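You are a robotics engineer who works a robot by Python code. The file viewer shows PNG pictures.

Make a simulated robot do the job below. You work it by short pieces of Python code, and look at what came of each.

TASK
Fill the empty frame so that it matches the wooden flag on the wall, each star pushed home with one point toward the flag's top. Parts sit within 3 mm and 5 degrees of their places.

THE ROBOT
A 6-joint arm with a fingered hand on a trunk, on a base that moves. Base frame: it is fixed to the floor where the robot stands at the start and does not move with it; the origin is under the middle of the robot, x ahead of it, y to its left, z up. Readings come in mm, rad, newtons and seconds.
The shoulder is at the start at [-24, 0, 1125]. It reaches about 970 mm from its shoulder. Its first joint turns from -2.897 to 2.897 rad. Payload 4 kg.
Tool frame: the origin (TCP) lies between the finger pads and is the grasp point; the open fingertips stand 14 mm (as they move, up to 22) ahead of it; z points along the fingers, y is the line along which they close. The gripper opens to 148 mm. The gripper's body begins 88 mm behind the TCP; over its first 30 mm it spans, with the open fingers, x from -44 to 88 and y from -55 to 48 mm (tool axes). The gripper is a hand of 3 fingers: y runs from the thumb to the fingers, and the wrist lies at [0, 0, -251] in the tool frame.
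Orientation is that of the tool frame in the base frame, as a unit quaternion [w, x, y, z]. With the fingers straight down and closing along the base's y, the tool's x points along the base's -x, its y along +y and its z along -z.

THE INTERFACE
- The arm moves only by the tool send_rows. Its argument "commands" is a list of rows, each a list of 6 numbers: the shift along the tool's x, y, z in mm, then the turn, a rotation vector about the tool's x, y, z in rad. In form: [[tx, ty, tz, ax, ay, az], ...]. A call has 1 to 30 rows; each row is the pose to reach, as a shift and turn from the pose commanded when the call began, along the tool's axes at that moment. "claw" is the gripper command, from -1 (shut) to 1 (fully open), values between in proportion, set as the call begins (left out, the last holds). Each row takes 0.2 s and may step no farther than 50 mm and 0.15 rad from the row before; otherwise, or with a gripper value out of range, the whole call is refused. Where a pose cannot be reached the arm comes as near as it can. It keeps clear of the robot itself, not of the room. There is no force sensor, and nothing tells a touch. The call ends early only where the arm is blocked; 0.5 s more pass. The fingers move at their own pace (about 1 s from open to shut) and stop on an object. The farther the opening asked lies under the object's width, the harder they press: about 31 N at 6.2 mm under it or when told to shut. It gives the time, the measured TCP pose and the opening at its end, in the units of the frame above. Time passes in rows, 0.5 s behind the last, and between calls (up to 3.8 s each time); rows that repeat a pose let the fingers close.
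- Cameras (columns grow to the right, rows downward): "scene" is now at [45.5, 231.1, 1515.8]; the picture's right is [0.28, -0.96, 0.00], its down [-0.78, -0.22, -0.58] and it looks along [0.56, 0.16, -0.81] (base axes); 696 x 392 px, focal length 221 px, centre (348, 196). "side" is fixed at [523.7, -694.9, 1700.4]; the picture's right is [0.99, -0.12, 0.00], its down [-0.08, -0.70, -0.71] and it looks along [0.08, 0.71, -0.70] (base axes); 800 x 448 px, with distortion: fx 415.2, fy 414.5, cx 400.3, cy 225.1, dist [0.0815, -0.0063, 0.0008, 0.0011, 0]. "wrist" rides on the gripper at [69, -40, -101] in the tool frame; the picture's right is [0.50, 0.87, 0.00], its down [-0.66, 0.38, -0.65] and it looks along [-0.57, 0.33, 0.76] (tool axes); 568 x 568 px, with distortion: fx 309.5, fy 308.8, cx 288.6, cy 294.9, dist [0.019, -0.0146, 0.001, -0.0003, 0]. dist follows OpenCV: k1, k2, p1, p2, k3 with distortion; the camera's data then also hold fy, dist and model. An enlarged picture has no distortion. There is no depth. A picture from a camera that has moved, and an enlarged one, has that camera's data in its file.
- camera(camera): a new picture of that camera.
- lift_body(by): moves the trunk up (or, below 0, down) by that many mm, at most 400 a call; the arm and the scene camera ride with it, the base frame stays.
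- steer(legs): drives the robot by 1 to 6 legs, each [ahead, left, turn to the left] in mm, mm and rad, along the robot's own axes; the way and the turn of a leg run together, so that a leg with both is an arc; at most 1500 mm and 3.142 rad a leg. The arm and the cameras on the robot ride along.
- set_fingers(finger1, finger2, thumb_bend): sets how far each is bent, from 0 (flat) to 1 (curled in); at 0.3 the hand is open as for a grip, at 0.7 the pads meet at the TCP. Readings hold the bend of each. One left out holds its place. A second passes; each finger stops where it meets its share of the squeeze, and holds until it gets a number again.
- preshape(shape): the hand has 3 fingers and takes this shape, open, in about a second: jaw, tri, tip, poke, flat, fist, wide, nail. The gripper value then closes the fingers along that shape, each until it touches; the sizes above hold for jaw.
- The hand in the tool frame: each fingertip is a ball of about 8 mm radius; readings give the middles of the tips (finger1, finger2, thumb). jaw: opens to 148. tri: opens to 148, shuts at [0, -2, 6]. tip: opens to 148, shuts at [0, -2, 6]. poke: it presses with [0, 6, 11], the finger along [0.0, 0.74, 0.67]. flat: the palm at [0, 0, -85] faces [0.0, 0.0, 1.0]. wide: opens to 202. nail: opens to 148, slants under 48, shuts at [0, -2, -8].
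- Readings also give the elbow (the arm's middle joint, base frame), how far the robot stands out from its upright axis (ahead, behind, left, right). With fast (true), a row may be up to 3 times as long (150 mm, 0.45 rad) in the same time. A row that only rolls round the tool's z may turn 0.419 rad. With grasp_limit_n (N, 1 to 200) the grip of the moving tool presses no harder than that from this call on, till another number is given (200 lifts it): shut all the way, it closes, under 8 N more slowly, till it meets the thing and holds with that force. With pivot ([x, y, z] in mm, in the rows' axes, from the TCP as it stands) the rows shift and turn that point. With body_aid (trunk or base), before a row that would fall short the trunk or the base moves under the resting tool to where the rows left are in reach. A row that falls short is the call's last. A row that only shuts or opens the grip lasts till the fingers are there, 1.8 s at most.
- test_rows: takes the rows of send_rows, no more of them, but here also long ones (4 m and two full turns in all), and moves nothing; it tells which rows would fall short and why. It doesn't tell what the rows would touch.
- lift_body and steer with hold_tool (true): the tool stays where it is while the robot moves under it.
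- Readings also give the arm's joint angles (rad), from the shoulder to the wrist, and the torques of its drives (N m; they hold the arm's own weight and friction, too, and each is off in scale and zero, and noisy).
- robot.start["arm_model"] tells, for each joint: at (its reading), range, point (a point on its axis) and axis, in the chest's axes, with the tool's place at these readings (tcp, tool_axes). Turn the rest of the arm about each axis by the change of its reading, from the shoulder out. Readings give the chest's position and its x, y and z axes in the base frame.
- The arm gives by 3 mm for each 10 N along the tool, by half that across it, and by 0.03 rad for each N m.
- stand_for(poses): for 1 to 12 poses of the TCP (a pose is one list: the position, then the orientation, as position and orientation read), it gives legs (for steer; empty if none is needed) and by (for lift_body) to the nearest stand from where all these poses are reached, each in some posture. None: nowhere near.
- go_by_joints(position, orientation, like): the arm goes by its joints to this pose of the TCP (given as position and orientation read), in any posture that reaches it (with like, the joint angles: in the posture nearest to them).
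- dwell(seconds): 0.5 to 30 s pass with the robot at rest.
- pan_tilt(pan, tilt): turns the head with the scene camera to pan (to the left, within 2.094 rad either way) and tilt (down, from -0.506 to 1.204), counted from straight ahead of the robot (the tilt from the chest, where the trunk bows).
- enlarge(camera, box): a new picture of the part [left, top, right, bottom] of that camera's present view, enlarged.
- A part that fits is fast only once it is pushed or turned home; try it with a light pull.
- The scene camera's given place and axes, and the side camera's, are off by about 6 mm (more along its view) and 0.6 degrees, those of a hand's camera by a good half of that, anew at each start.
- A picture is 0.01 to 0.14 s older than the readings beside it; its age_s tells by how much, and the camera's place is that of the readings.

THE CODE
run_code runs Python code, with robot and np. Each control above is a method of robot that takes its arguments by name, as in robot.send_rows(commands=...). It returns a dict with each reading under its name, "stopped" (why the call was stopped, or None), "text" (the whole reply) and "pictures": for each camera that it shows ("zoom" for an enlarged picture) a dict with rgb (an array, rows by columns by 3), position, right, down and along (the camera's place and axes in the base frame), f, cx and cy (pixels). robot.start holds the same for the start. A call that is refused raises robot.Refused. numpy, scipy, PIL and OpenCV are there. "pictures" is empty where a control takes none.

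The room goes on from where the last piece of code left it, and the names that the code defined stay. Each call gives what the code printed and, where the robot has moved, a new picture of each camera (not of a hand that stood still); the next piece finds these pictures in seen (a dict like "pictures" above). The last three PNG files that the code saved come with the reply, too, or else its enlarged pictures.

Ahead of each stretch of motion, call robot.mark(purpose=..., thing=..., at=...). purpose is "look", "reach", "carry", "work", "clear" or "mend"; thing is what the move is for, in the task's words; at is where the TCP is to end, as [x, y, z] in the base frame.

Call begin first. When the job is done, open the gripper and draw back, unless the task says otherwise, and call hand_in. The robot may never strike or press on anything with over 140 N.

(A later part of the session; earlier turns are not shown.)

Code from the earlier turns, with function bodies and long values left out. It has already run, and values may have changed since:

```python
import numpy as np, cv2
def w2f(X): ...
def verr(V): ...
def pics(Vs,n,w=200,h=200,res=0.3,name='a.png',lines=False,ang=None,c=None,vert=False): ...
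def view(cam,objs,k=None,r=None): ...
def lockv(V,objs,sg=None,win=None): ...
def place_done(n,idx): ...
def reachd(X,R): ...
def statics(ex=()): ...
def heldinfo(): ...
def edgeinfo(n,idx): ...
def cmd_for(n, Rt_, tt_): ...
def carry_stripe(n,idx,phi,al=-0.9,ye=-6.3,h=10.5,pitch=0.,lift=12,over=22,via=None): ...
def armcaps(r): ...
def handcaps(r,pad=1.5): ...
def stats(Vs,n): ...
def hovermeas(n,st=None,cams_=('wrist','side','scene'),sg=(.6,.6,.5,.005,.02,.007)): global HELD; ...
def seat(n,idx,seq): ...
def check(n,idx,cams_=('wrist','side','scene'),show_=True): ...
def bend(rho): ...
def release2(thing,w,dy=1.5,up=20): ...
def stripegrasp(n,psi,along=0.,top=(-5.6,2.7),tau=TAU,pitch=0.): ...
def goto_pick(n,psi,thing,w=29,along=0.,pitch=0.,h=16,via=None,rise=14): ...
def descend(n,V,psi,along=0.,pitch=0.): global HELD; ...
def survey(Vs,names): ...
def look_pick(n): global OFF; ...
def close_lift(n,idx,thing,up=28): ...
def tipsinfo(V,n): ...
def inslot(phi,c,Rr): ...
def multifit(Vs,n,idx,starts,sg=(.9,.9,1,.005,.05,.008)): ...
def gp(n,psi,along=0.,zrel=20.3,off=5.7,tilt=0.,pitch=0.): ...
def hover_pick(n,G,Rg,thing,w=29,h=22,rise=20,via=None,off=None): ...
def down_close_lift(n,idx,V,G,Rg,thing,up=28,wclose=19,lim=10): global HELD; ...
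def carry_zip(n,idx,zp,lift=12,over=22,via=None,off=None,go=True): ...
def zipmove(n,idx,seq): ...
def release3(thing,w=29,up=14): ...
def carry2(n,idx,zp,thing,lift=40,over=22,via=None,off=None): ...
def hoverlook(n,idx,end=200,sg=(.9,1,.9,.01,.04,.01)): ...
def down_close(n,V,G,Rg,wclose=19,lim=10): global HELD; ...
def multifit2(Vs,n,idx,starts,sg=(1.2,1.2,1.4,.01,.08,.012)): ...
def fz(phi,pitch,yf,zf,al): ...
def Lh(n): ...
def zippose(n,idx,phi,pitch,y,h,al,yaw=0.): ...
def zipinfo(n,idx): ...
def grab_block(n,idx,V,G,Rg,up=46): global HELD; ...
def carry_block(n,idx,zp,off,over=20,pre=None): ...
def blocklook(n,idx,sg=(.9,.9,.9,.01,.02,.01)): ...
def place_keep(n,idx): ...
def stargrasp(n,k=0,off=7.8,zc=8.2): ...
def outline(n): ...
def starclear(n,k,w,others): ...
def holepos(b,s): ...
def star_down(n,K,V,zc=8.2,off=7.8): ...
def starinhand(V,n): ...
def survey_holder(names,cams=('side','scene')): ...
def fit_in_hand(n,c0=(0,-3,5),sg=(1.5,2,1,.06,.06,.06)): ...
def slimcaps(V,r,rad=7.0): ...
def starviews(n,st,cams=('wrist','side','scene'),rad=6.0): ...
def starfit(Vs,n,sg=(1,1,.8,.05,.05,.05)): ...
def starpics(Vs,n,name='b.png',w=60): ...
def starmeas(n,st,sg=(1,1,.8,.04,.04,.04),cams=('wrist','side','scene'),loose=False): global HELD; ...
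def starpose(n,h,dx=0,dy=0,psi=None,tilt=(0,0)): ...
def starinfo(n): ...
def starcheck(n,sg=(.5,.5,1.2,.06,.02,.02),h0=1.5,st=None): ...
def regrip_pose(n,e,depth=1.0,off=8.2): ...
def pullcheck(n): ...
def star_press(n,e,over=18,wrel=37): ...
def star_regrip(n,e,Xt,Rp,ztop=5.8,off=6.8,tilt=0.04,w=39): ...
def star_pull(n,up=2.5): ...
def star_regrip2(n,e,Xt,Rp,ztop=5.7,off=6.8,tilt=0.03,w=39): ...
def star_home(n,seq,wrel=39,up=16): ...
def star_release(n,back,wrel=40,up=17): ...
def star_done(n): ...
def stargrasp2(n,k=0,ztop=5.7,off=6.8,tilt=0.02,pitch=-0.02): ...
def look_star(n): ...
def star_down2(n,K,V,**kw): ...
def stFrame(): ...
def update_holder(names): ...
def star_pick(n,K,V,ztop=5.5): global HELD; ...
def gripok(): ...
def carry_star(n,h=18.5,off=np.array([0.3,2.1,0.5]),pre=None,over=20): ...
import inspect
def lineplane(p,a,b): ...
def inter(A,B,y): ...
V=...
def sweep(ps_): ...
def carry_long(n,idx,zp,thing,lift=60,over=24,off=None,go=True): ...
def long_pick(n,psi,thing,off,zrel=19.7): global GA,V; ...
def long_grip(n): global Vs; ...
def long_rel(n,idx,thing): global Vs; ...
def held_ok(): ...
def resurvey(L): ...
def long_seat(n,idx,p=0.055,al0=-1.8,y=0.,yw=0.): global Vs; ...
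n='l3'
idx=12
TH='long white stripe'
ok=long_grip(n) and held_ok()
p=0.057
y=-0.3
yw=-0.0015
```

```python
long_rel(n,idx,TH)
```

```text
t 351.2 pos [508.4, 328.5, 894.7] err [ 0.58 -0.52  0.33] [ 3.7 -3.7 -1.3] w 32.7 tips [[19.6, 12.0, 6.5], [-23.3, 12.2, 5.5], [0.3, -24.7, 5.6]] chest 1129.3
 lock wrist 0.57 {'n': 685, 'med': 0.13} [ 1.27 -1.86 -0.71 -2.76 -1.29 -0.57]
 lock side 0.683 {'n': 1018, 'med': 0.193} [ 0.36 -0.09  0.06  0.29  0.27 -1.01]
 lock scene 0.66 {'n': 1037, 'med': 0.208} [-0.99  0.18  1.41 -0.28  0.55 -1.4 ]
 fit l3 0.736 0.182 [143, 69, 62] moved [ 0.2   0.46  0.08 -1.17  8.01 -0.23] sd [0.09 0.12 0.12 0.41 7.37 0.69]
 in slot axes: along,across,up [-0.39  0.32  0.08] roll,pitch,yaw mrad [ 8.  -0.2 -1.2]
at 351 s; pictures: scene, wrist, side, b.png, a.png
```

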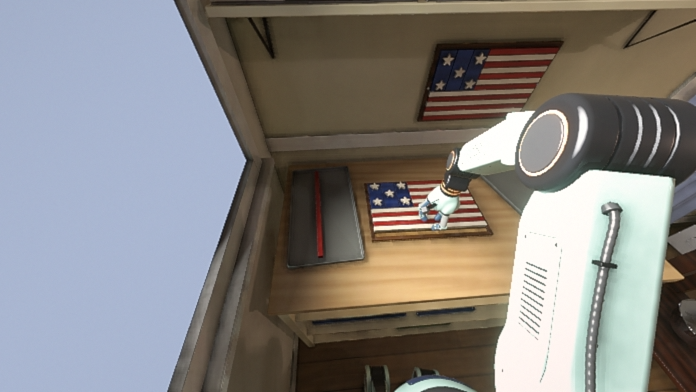

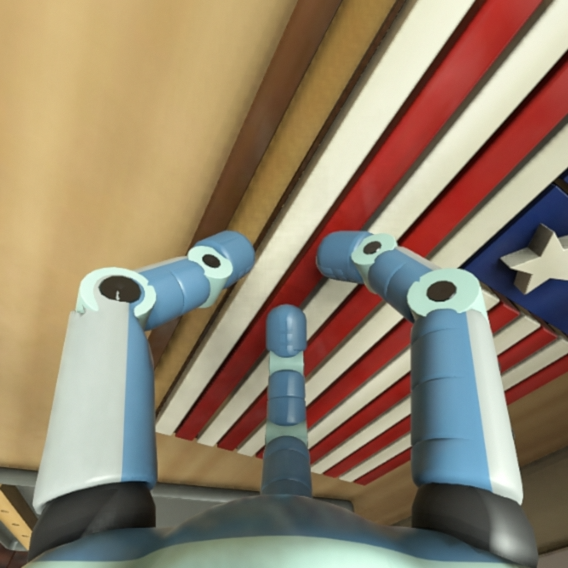

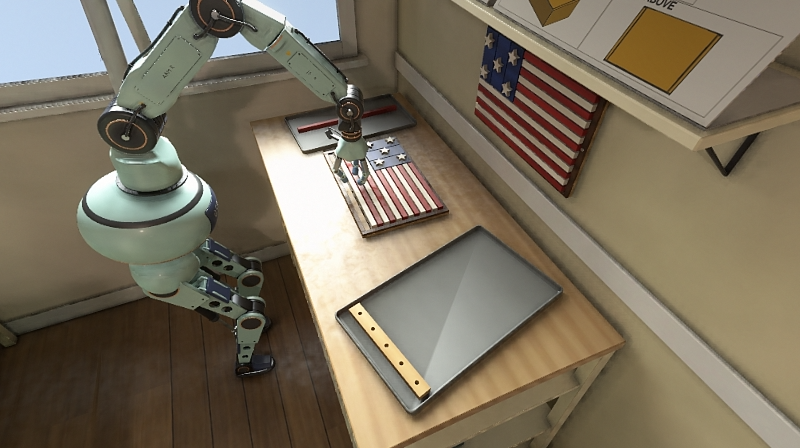

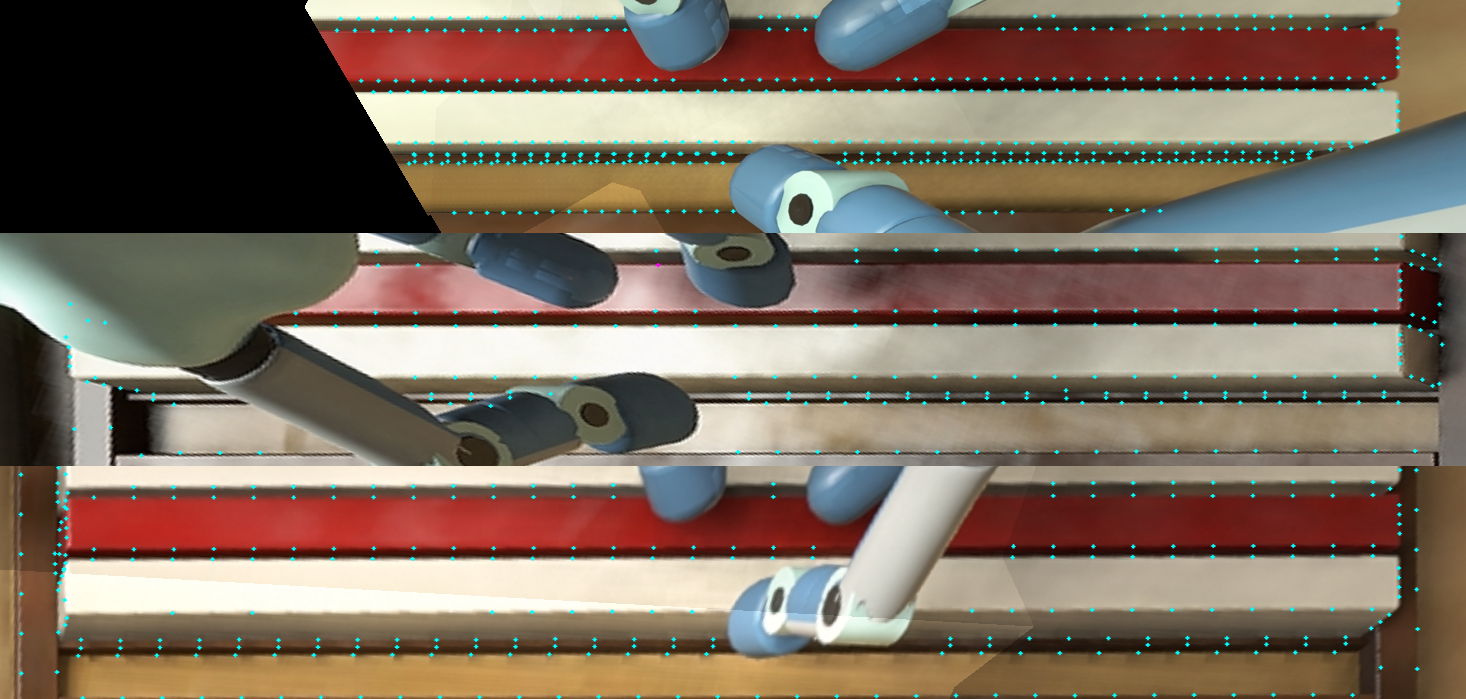

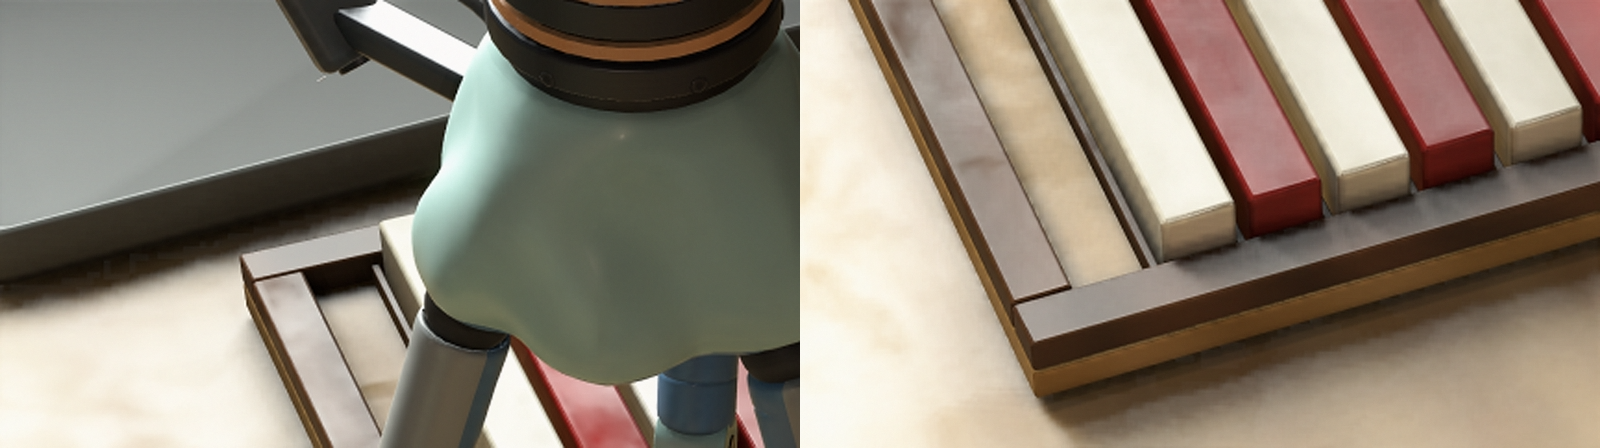

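```python
place_done(n,idx)
resurvey(['l2'])
n='l2'; idx=13; TH='long red stripe'
GA=dict(psi=-2.805,along=0.,zrel=19.6); G,Rg=gp(n,**GA); print(w2f(G).round(1),round(reachd(G,Rg)))
if hover_pick(n,G,Rg,TH,w=30,rise=22,h=22,off=np.array([-0.1,2.4,0])):
    st=statics([n]); V=view('wrist',st+[n]); lockv(V,st+[n],sg=[2,2,1.5,.003,.003,.003],win=5); V['verr']=verr(V); pics([V],n,200,440,0.5,'b.png')
```

```text
lock side 0.703 {'n': 1078, 'med': 0.194} [ 0.37 -0.05  0.05  0.34  0.26 -1.09]
 lock scene 0.687 {'n': 1100, 'med': 0.218} [-0.91  0.2   1.18 -0.26  0.41 -1.41]
l2 score 0.501 {'n': 148, 'med': 0.256} moved [-0.04  0.42 -0.  ]
[-394.8   16.9   12.9] 679
15 every row is in reach 678 lowest [893, 901, 900, 900, 899, 899, 899, 898, 898, 897, 897, 896, 887, 878, 872]
t 354.7 pos [508.6, 737.4, 885.2] err [ 1.68 -0.13 -1.21] [-1.6 -2.3  1.8] w 29.7 tips [[19.5, 10.5, 6.0], [-20.2, 12.4, 5.6], [0.4, -23.1, 6.1]] chest 1129.3
 lock wrist 0.53 {'n': 201, 'med': 0.081} [-3.4  -1.79  0.07  0.32  1.87  0.38]
 tool seen-cmd [-0.51  2.66 -0.49] [-2.5 -3.8  3. ]
at 355 s; pictures: scene, wrist, side, b.png
```

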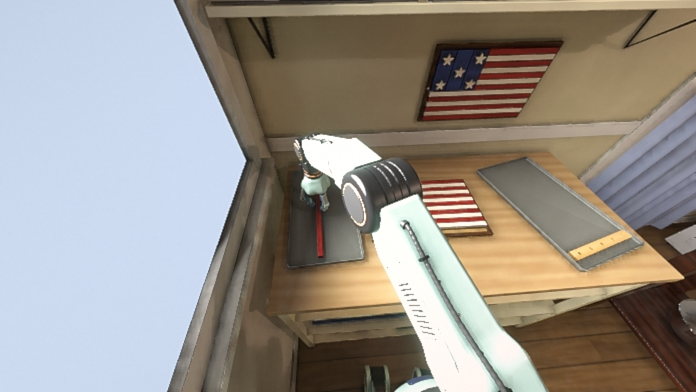

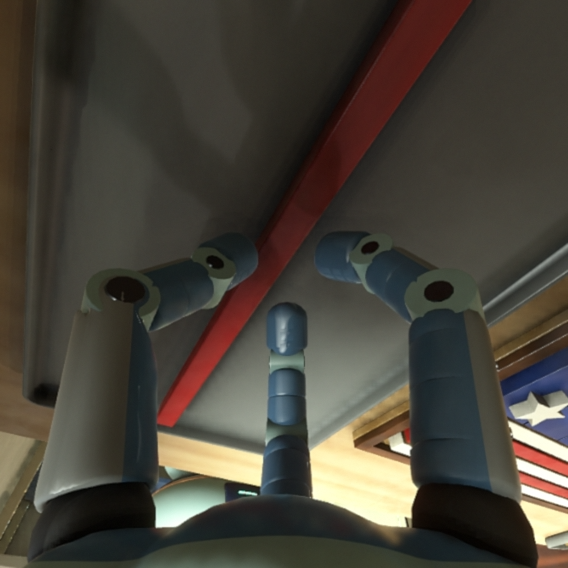

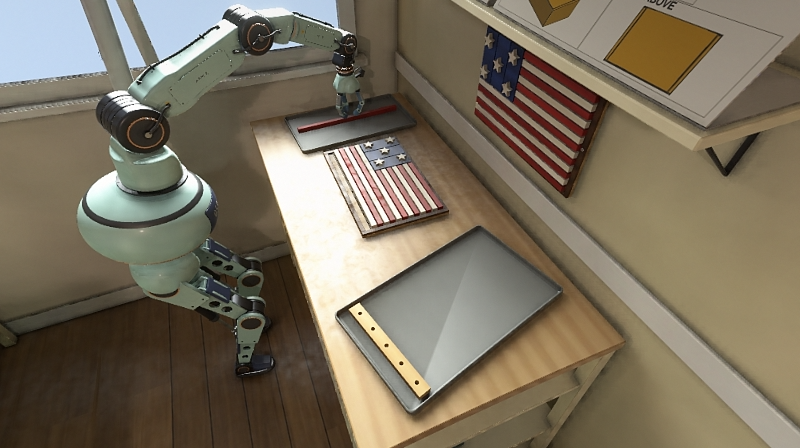

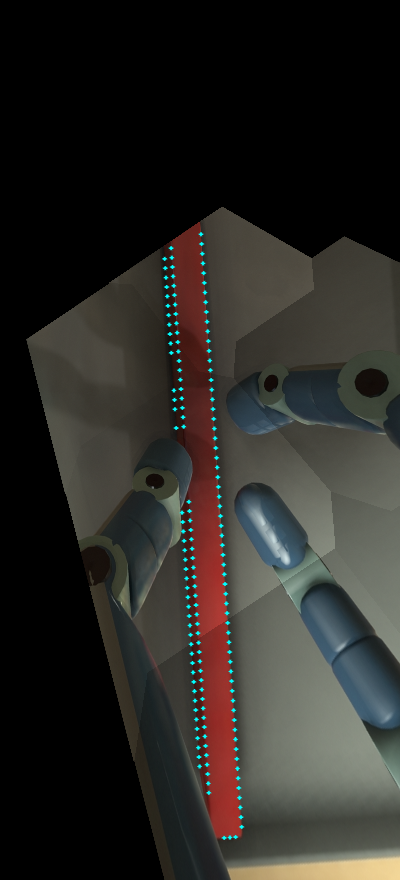

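```python
ok=long_grip(n) and held_ok(); print('ok',ok)
if ok and carry_long(n,idx,(0.06,0.055,-0.5,13,-2.5),TH,off=np.array([1.4,1.3,0]),lift=58,over=24):
    Vs=hoverlook(n,idx,sg=(1.2,1.2,1.2,.008,.04,.012))
```

```text
t 355.8 pos [508.5, 736.1, 866.3] err [ 1.17 -1.16  1.41] [-1.1 -4.2  3.5] w 29.7 tips [[19.5, 10.5, 6.0], [-20.2, 12.4, 5.6], [0.4, -23.1, 6.1]] chest 1129.3
t 356.9 pos [508.5, 736.3, 865.8] err [ 1.17 -0.96  0.91] [-1.1 -4.2  5.9] w 23.2 tips [[10.2, 9.4, 3.4], [-10.2, 8.4, 3.0], [-0.1, -18.3, 5.3]] chest 1129.3
 in hand: roll -0.060 pitch 0.000 yaw -0.000 top centre [ 0.3 -5.8  0.1]
 gap 27.2
 lock wrist 0.497 {'n': 25, 'med': 0.078} [-1.13 -0.56  0.29 -0.5  -2.46  0.54]
 lock side 0.74 {'n': 944, 'med': 0.182} [ 0.39 -0.01  0.03  0.35  0.2  -0.79]
 lock scene 0.715 {'n': 282, 'med': 0.256} [ 0.4  -0.35  0.65 -0.81 -1.24 -1.13]
 fit l2 0.411 0.145 [180, 89, 57] moved [  0.04  -0.44   1.66   0.14 -23.67   1.  ] sd [0.11 0.11 0.12 0.57 8.22 0.88]
 joint 0.168 sd [0.13 0.33 0.23 1.11 9.1  1.02] [0.05, 0.2, 0.12]
 tool seen-cmd [-1.08  0.8  -0.55] [-3.8 -5.4  4.8]
 in hand: roll -0.083 pitch 0.002 yaw -0.000 top centre [ 0.7 -5.6 -1.2]
 tips from the top centre (along, toward fingers, up): [array([-9.6, 14.6, -5.8]), array([10.8, 13.6, -5.3]), array([  0.7, -13.2,  -5.4])]
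ok True
20 every row is in reach 510
 clear [-14, -5, 11, 31, 42, 41, 40, 34, 32, 32, 31, 31, 30, 29, 29, 29, 28, 19, 10, 5] leftmost -417
t 361.3 pos [489.3, 324.0, 891.7] err [ 0.06 -0.84 -0.42] [-2.  -2.8 -2. ] w 22.9 tips [[7.9, 8.7, 2.2], [-8.0, 9.6, 2.8], [-0.1, -18.3, 5.3]] chest 1129.3
 lock wrist 0.527 {'n': 505, 'med': 0.148} [ 0.31 -1.21 -1.15 -0.62 -1.02 -1.26]
 lock side 0.725 {'n': 1014, 'med': 0.19} [ 0.35 -0.05 -0.06  0.29  0.26 -1.04]
 lock scene 0.667 {'n': 972, 'med': 0.226} [-0.68  0.06  1.26 -0.39  0.19 -1.3 ]
 fit l2 0.533 0.163 [172, 88, 100] moved [ 0.61 -0.39 -1.18  0.02  9.45 -0.68] sd [0.1  0.09 0.12 0.46 7.36 0.66]
 joint 0.191 sd [0.1  0.11 0.13 0.49 7.1  0.7 ] [0.11, 0.23, 0.22]
 tool seen-cmd [0.49 1.27 0.23] [-4.5 -3.2 -1.4]
 roll 0.053 pitch 0.050; bottom centre line: -end [-1.5  -0.33 32.97] mid [-1.75 -0.74 22.95] +end [-2.   -1.15 12.92]
 in hand: roll -0.075 pitch 0.002 yaw 0.001 top centre [-0.  -4.8  0. ]
 tips from the top centre (along, toward fingers, up): [array([-7.9, 13.3, -3.1]), array([ 8. , 14.2, -3.8]), array([  0.1, -13.8,  -4.2])]
at 361 s; pictures: scene, wrist, side, b.png, a.png
```

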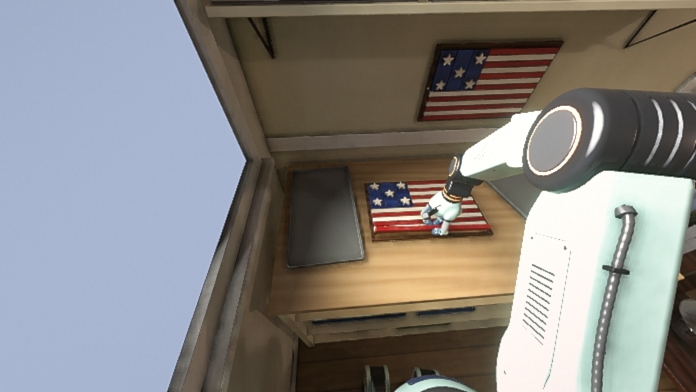

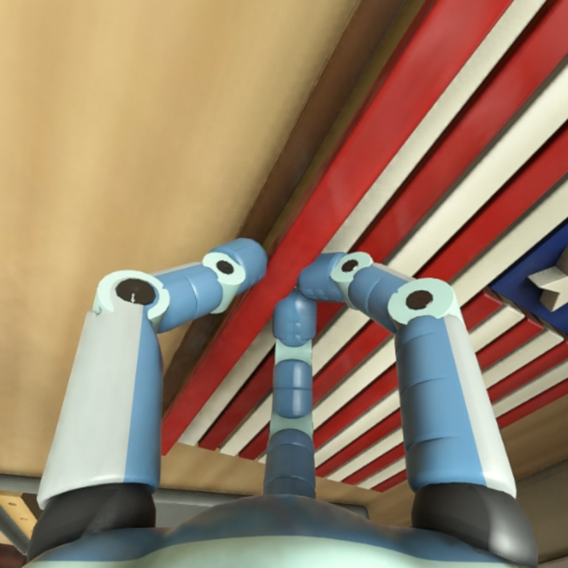

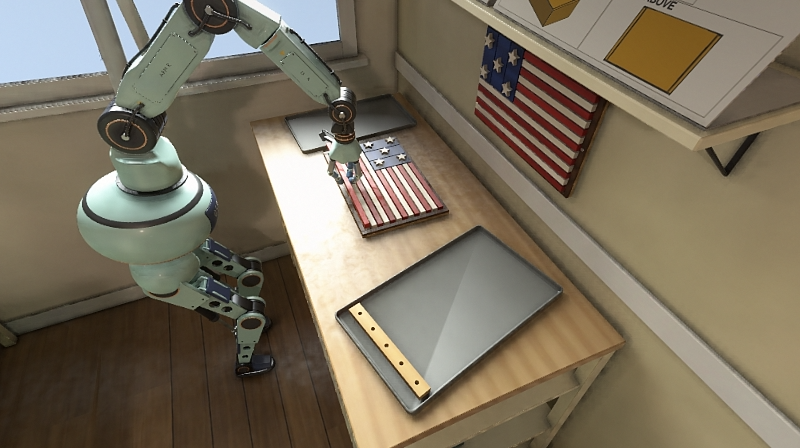

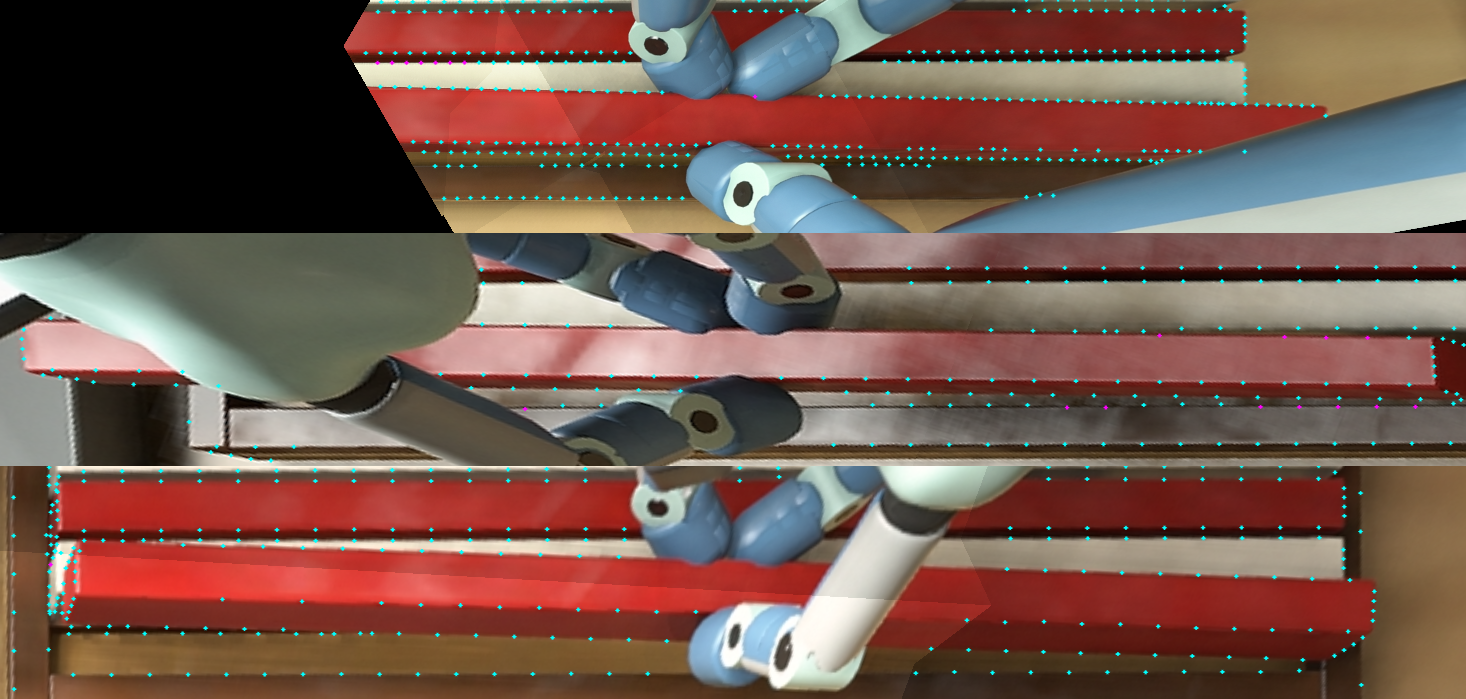

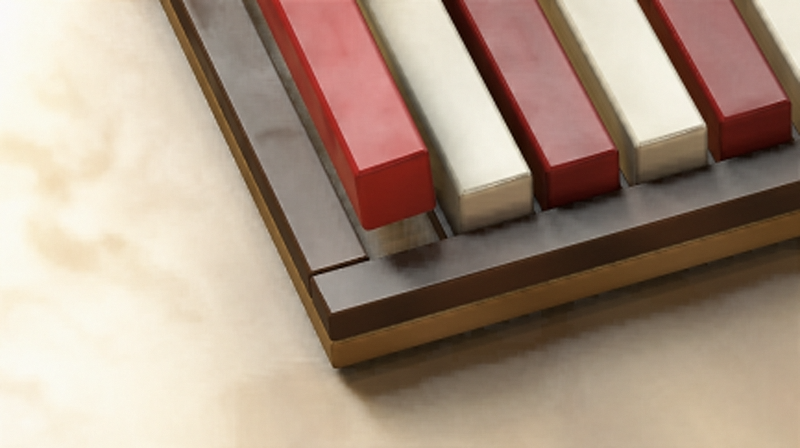

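```python
p=0.057;yw=-0.0005
zipmove(n,idx,[(0.045,p,0.45,9.8,-1.7,yw),(0.04,p,0.45,6.3,-1.4,yw),(0.04,p,0.,4.2,-1.1,yw),(0.04,p,0.,2.,-0.7,yw),(0.04,p,0.1,0.1,0.2,yw)])
Vs=hoverlook(n,idx)
```

```text
t 362.5 pos [491.4, 323.6, 880.6] err [ 0.39  0.74 -0.02] [-0.2 -0.9 -2.3] w 22.9 tips [[7.9, 8.7, 2.2], [-8.0, 9.6, 2.8], [-0.1, -18.3, 5.3]] chest 1129.3
 lock wrist 0.524 {'n': 524, 'med': 0.133} [-0.14 -1.79 -1.13 -0.89  0.   -1.31]
 lock side 0.718 {'n': 1006, 'med': 0.189} [ 0.35 -0.05 -0.07  0.29  0.26 -1.03]
 lock scene 0.669 {'n': 979, 'med': 0.236} [-0.76  0.03  1.09 -0.36  0.21 -1.24]
 fit l2 0.562 0.112 [140, 77, 80] moved [ -0.03   0.45   0.23   0.11 -12.29   8.76] sd [0.1  0.1  0.12 0.44 7.54 0.68]
 joint 0.193 sd [0.1  0.11 0.13 0.46 7.4  0.71] [0.05, 0.52, 0.17]
 tool seen-cmd [0.53 1.49 0.26] [-1.6 -1.  -2.9]
 roll 0.052 pitch 0.051; bottom centre line: -end [ 0.1   0.88 21.99] mid [-0.16  0.45 11.71] +end [-0.43  0.01  1.42]
 in hand: roll -0.087 pitch 0.011 yaw 0.001 top centre [ 0.6 -4.9 -0.1]
 tips from the top centre (along, toward fingers, up): [array([-7.3, 13.3, -3.4]), array([ 8.5, 14.2, -4.2]), array([  0.6, -13.8,  -4.2])]
at 363 s; pictures: scene, wrist, side, b.png, a.png
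```

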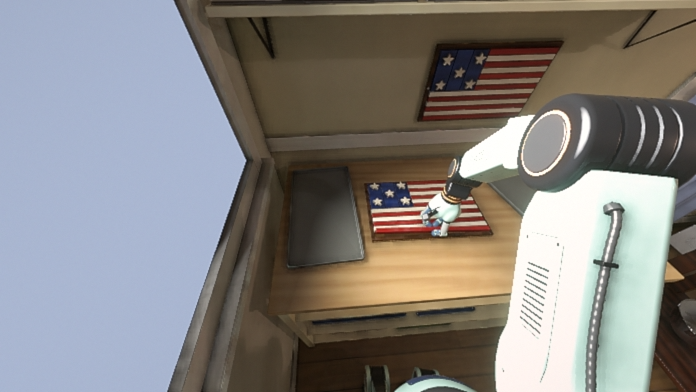

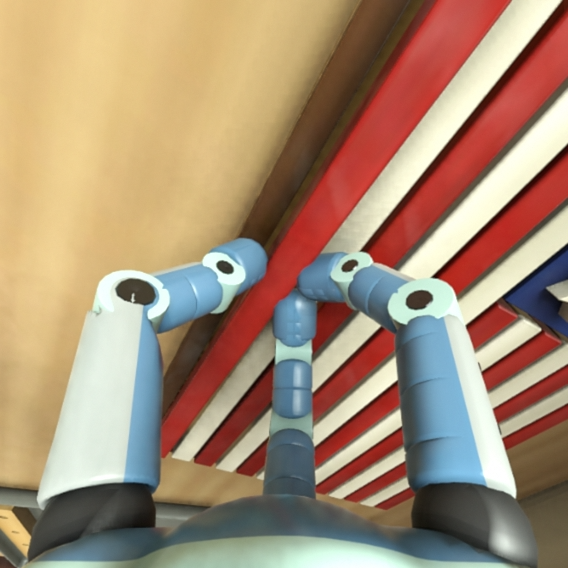

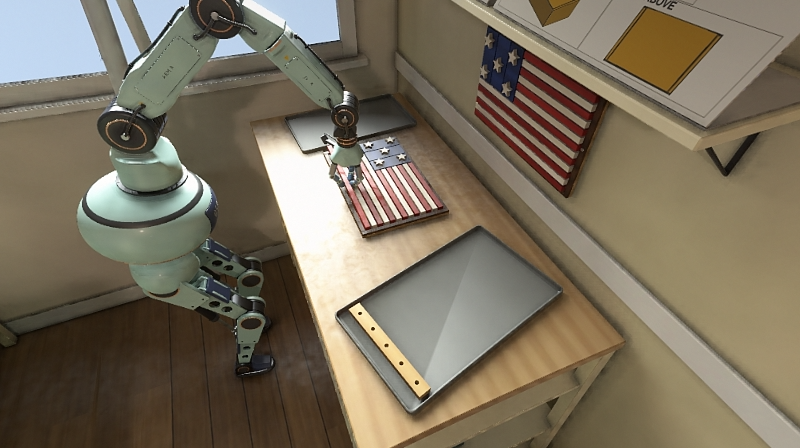

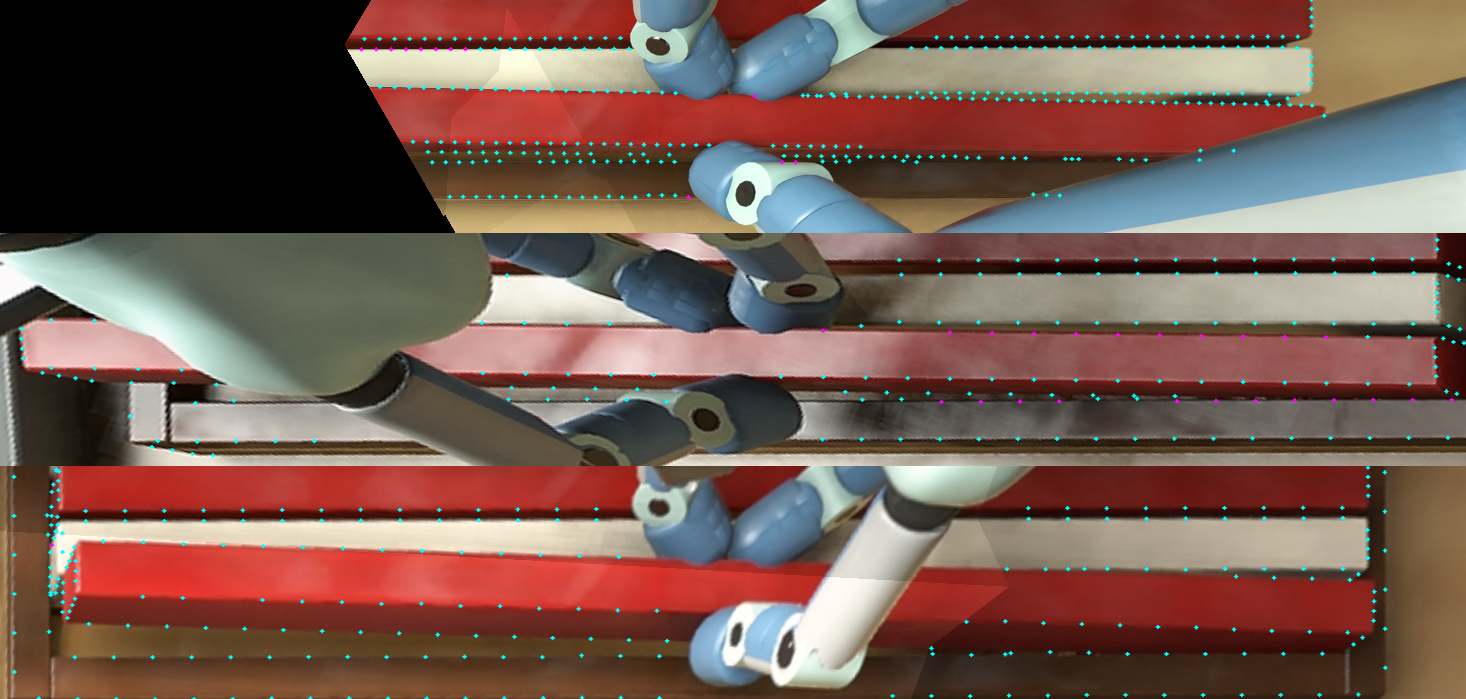

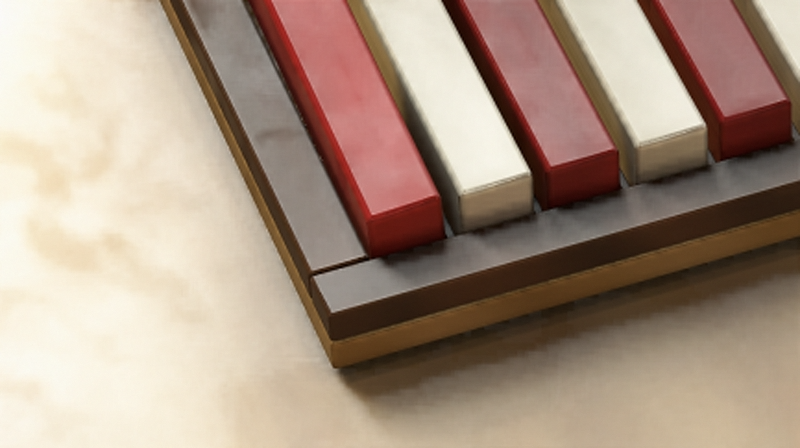

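```python
long_rel(n,idx,TH)
```

```text
t 364.4 pos [490.2, 323.0, 894.8] err [-0.81  0.14  0.18] [ 1.4 -2.1 -2.4] w 32.6 tips [[21.9, 12.1, 6.1], [-23.5, 12.6, 7.7], [0.1, -24.9, 6.8]] chest 1129.3
 lock wrist 0.575 {'n': 561, 'med': 0.146} [ 0.53 -0.44 -0.48 -2.07 -2.24  0.09]
 lock side 0.715 {'n': 1009, 'med': 0.189} [ 0.34 -0.07 -0.    0.29  0.27 -0.98]
 lock scene 0.666 {'n': 1000, 'med': 0.236} [-0.69  0.22  1.25 -0.25  0.15 -1.29]
 fit l2 0.618 0.322 [107, 65, 71] moved [-0.31  0.25 -0.19  1.18  0.16  0.57] sd [ 0.21  0.14  0.11  0.48 14.56  0.71]
 in slot axes: along,across,up [-0.33 -0.23 -0.19] roll,pitch,yaw mrad [-0.2 -0.6  1.2]
at 364 s; pictures: scene, wrist, side, b.png, a.png
```

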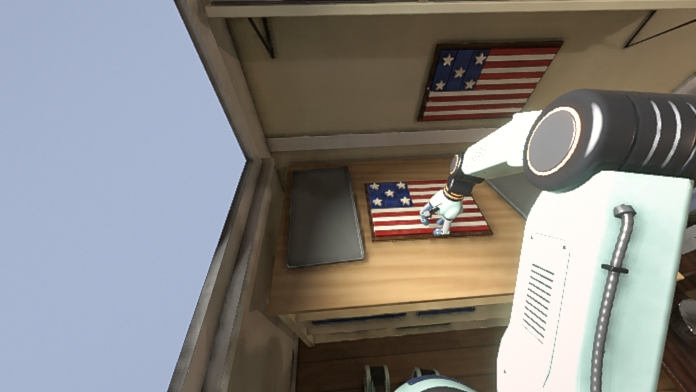

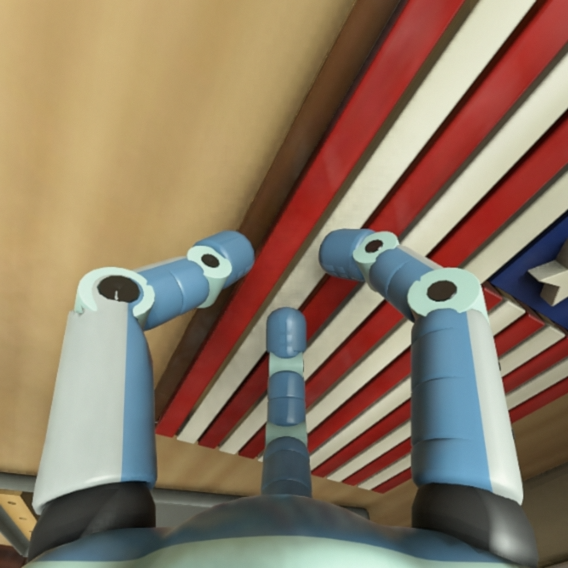

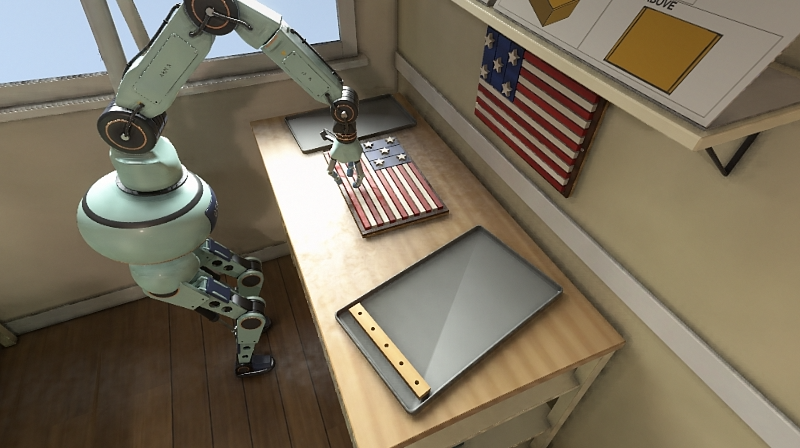

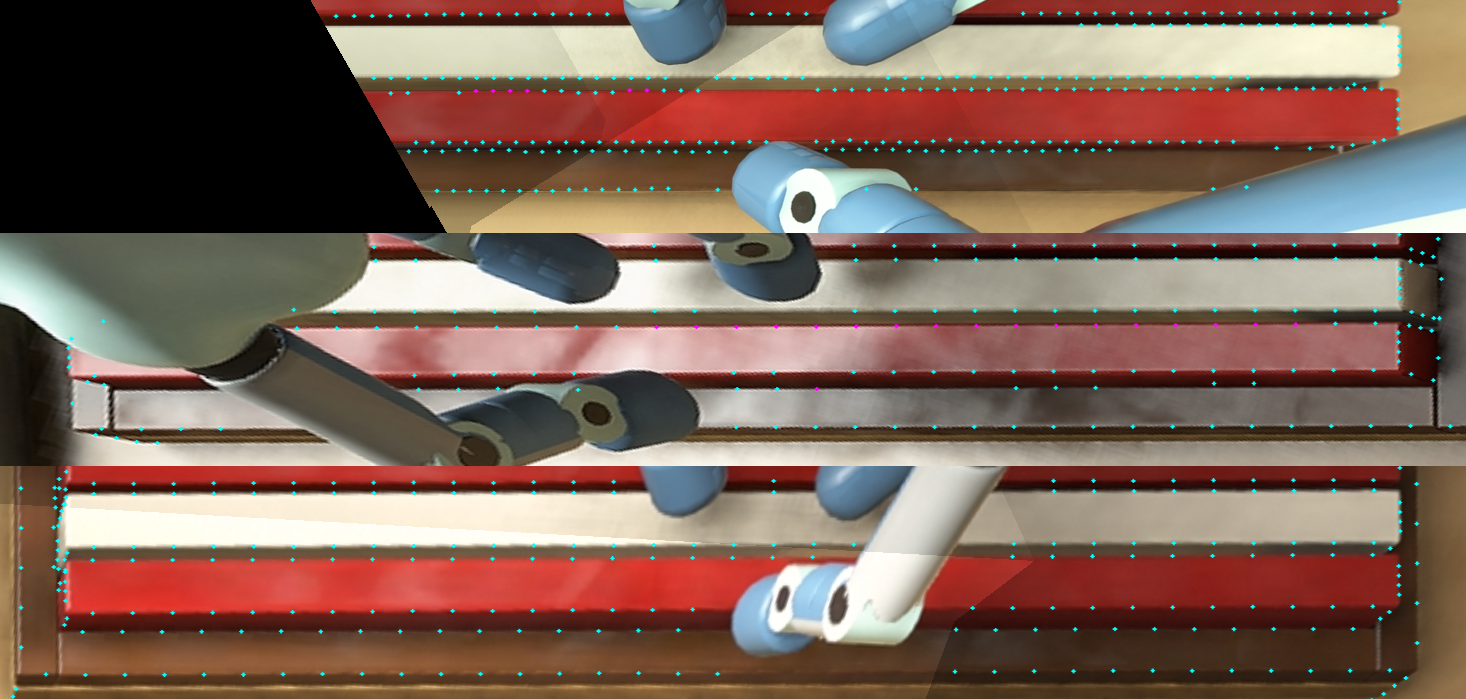

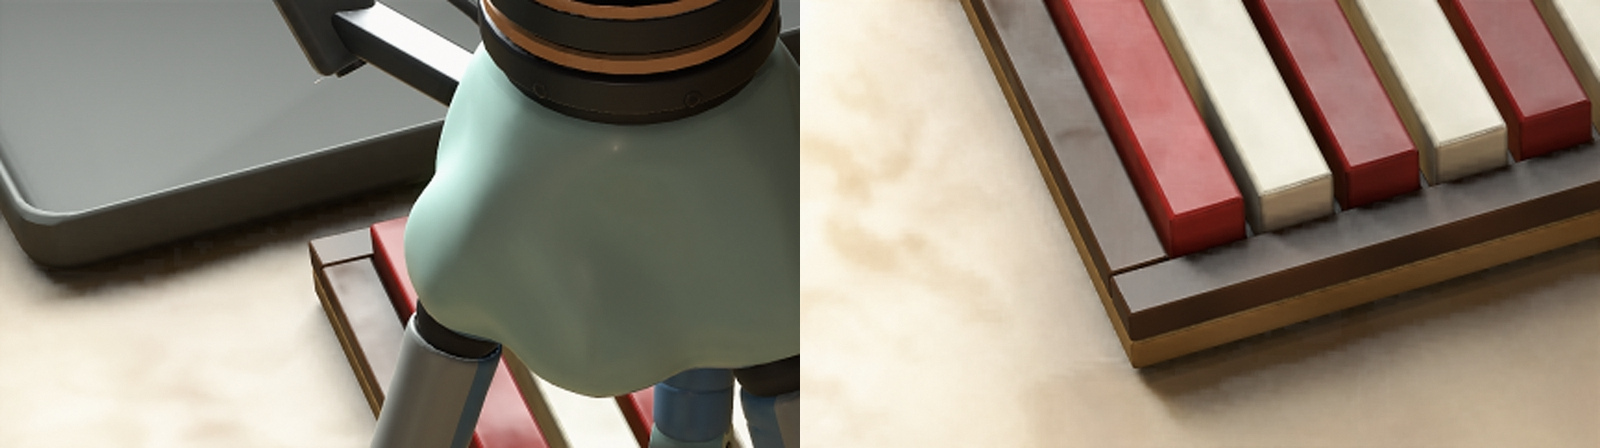

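```python
place_done(n,idx)
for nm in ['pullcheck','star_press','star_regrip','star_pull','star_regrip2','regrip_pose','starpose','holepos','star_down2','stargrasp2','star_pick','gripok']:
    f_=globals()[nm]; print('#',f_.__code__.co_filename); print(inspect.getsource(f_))
```

```text
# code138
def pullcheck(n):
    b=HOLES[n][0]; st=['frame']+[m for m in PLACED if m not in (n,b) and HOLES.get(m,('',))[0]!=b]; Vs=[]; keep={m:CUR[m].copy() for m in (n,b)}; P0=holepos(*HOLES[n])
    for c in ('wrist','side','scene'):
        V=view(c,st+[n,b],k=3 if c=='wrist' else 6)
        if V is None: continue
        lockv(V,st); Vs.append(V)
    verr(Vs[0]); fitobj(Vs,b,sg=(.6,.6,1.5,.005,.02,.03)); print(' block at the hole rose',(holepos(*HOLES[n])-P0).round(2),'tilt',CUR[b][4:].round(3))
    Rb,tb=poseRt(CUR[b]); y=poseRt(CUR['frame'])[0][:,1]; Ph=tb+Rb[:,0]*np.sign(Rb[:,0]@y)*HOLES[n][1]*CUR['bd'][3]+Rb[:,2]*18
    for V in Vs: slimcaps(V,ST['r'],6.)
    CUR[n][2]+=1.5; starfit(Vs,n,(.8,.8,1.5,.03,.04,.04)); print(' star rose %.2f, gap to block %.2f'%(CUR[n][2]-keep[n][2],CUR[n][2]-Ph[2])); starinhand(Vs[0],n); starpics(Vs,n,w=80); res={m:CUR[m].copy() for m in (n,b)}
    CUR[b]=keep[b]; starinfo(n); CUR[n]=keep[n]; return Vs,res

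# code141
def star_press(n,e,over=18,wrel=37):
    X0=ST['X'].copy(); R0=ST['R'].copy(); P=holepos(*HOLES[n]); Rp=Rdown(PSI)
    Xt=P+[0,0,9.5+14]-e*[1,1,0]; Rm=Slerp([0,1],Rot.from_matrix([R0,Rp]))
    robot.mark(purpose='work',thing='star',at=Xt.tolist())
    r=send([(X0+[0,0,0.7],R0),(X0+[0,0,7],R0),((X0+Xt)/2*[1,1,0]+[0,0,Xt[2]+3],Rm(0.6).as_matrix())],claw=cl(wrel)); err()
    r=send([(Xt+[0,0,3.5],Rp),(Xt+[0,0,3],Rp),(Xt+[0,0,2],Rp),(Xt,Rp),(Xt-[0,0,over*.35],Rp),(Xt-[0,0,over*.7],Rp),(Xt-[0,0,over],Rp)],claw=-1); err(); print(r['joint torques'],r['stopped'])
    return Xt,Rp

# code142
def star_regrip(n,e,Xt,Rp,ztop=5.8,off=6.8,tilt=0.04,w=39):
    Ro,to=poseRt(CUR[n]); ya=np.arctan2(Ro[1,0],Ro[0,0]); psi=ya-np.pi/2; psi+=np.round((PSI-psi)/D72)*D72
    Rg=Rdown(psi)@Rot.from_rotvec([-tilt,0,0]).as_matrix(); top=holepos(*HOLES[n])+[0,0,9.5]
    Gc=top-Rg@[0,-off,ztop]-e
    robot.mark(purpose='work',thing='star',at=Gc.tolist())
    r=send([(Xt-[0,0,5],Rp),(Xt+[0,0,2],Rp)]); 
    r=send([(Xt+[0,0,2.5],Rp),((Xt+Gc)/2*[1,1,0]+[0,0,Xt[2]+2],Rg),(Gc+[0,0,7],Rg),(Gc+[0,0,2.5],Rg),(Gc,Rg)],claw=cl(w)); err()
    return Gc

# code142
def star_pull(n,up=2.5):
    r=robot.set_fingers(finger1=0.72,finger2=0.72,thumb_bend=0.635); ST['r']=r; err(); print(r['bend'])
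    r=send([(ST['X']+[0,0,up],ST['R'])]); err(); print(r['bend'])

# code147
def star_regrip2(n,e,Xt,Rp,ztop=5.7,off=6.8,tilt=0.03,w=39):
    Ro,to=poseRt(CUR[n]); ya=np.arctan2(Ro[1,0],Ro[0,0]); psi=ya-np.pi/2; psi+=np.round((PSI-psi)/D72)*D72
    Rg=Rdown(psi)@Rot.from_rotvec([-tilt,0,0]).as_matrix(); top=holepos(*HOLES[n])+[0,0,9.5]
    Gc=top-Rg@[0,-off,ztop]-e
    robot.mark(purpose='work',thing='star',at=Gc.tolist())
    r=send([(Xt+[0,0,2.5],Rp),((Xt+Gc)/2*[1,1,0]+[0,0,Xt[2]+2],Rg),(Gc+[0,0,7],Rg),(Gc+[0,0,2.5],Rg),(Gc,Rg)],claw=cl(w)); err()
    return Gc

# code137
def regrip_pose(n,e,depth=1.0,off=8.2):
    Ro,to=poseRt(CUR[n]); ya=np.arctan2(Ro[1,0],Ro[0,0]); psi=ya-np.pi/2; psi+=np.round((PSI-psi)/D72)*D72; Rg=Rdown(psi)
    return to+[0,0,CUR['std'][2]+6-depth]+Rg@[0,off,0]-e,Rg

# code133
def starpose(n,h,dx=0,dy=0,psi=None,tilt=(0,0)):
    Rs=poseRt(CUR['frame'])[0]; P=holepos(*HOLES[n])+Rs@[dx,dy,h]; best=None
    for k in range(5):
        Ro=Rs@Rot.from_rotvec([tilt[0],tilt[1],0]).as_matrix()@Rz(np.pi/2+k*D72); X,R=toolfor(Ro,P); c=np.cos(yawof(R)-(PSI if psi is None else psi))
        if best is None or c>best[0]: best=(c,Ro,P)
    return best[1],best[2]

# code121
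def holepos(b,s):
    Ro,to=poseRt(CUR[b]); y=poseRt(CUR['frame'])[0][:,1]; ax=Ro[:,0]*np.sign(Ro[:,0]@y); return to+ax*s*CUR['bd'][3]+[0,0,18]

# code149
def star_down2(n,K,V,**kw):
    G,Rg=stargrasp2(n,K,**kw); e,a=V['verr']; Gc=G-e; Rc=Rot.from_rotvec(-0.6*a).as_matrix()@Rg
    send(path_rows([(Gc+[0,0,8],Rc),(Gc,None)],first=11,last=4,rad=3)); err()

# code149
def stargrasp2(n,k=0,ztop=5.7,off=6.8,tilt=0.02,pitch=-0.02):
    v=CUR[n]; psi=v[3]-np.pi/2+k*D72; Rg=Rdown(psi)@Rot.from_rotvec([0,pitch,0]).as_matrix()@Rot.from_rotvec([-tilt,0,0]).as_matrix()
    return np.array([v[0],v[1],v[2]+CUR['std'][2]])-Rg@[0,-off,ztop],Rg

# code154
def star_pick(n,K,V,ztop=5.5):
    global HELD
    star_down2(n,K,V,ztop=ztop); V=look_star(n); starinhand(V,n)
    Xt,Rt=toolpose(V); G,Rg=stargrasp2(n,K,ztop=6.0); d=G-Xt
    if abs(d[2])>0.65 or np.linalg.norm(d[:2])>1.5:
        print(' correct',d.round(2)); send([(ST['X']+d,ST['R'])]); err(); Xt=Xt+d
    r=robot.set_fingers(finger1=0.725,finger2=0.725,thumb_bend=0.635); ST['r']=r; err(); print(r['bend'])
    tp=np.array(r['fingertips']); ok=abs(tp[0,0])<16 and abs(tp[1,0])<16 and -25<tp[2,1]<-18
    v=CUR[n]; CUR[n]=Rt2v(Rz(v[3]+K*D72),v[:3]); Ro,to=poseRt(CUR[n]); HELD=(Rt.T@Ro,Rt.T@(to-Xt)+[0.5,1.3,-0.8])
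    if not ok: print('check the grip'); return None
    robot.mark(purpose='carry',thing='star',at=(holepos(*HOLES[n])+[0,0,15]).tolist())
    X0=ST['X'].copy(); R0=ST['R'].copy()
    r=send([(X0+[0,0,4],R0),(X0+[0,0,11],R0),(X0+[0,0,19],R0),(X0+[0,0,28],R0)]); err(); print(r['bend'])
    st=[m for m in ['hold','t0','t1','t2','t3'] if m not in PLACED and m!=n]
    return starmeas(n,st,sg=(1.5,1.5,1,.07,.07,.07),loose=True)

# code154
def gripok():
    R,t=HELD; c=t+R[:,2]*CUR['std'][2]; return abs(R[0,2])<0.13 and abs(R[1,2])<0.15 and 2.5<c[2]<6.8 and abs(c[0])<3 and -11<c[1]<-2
at 364 s; pictures: none, as the robot has not moved
```

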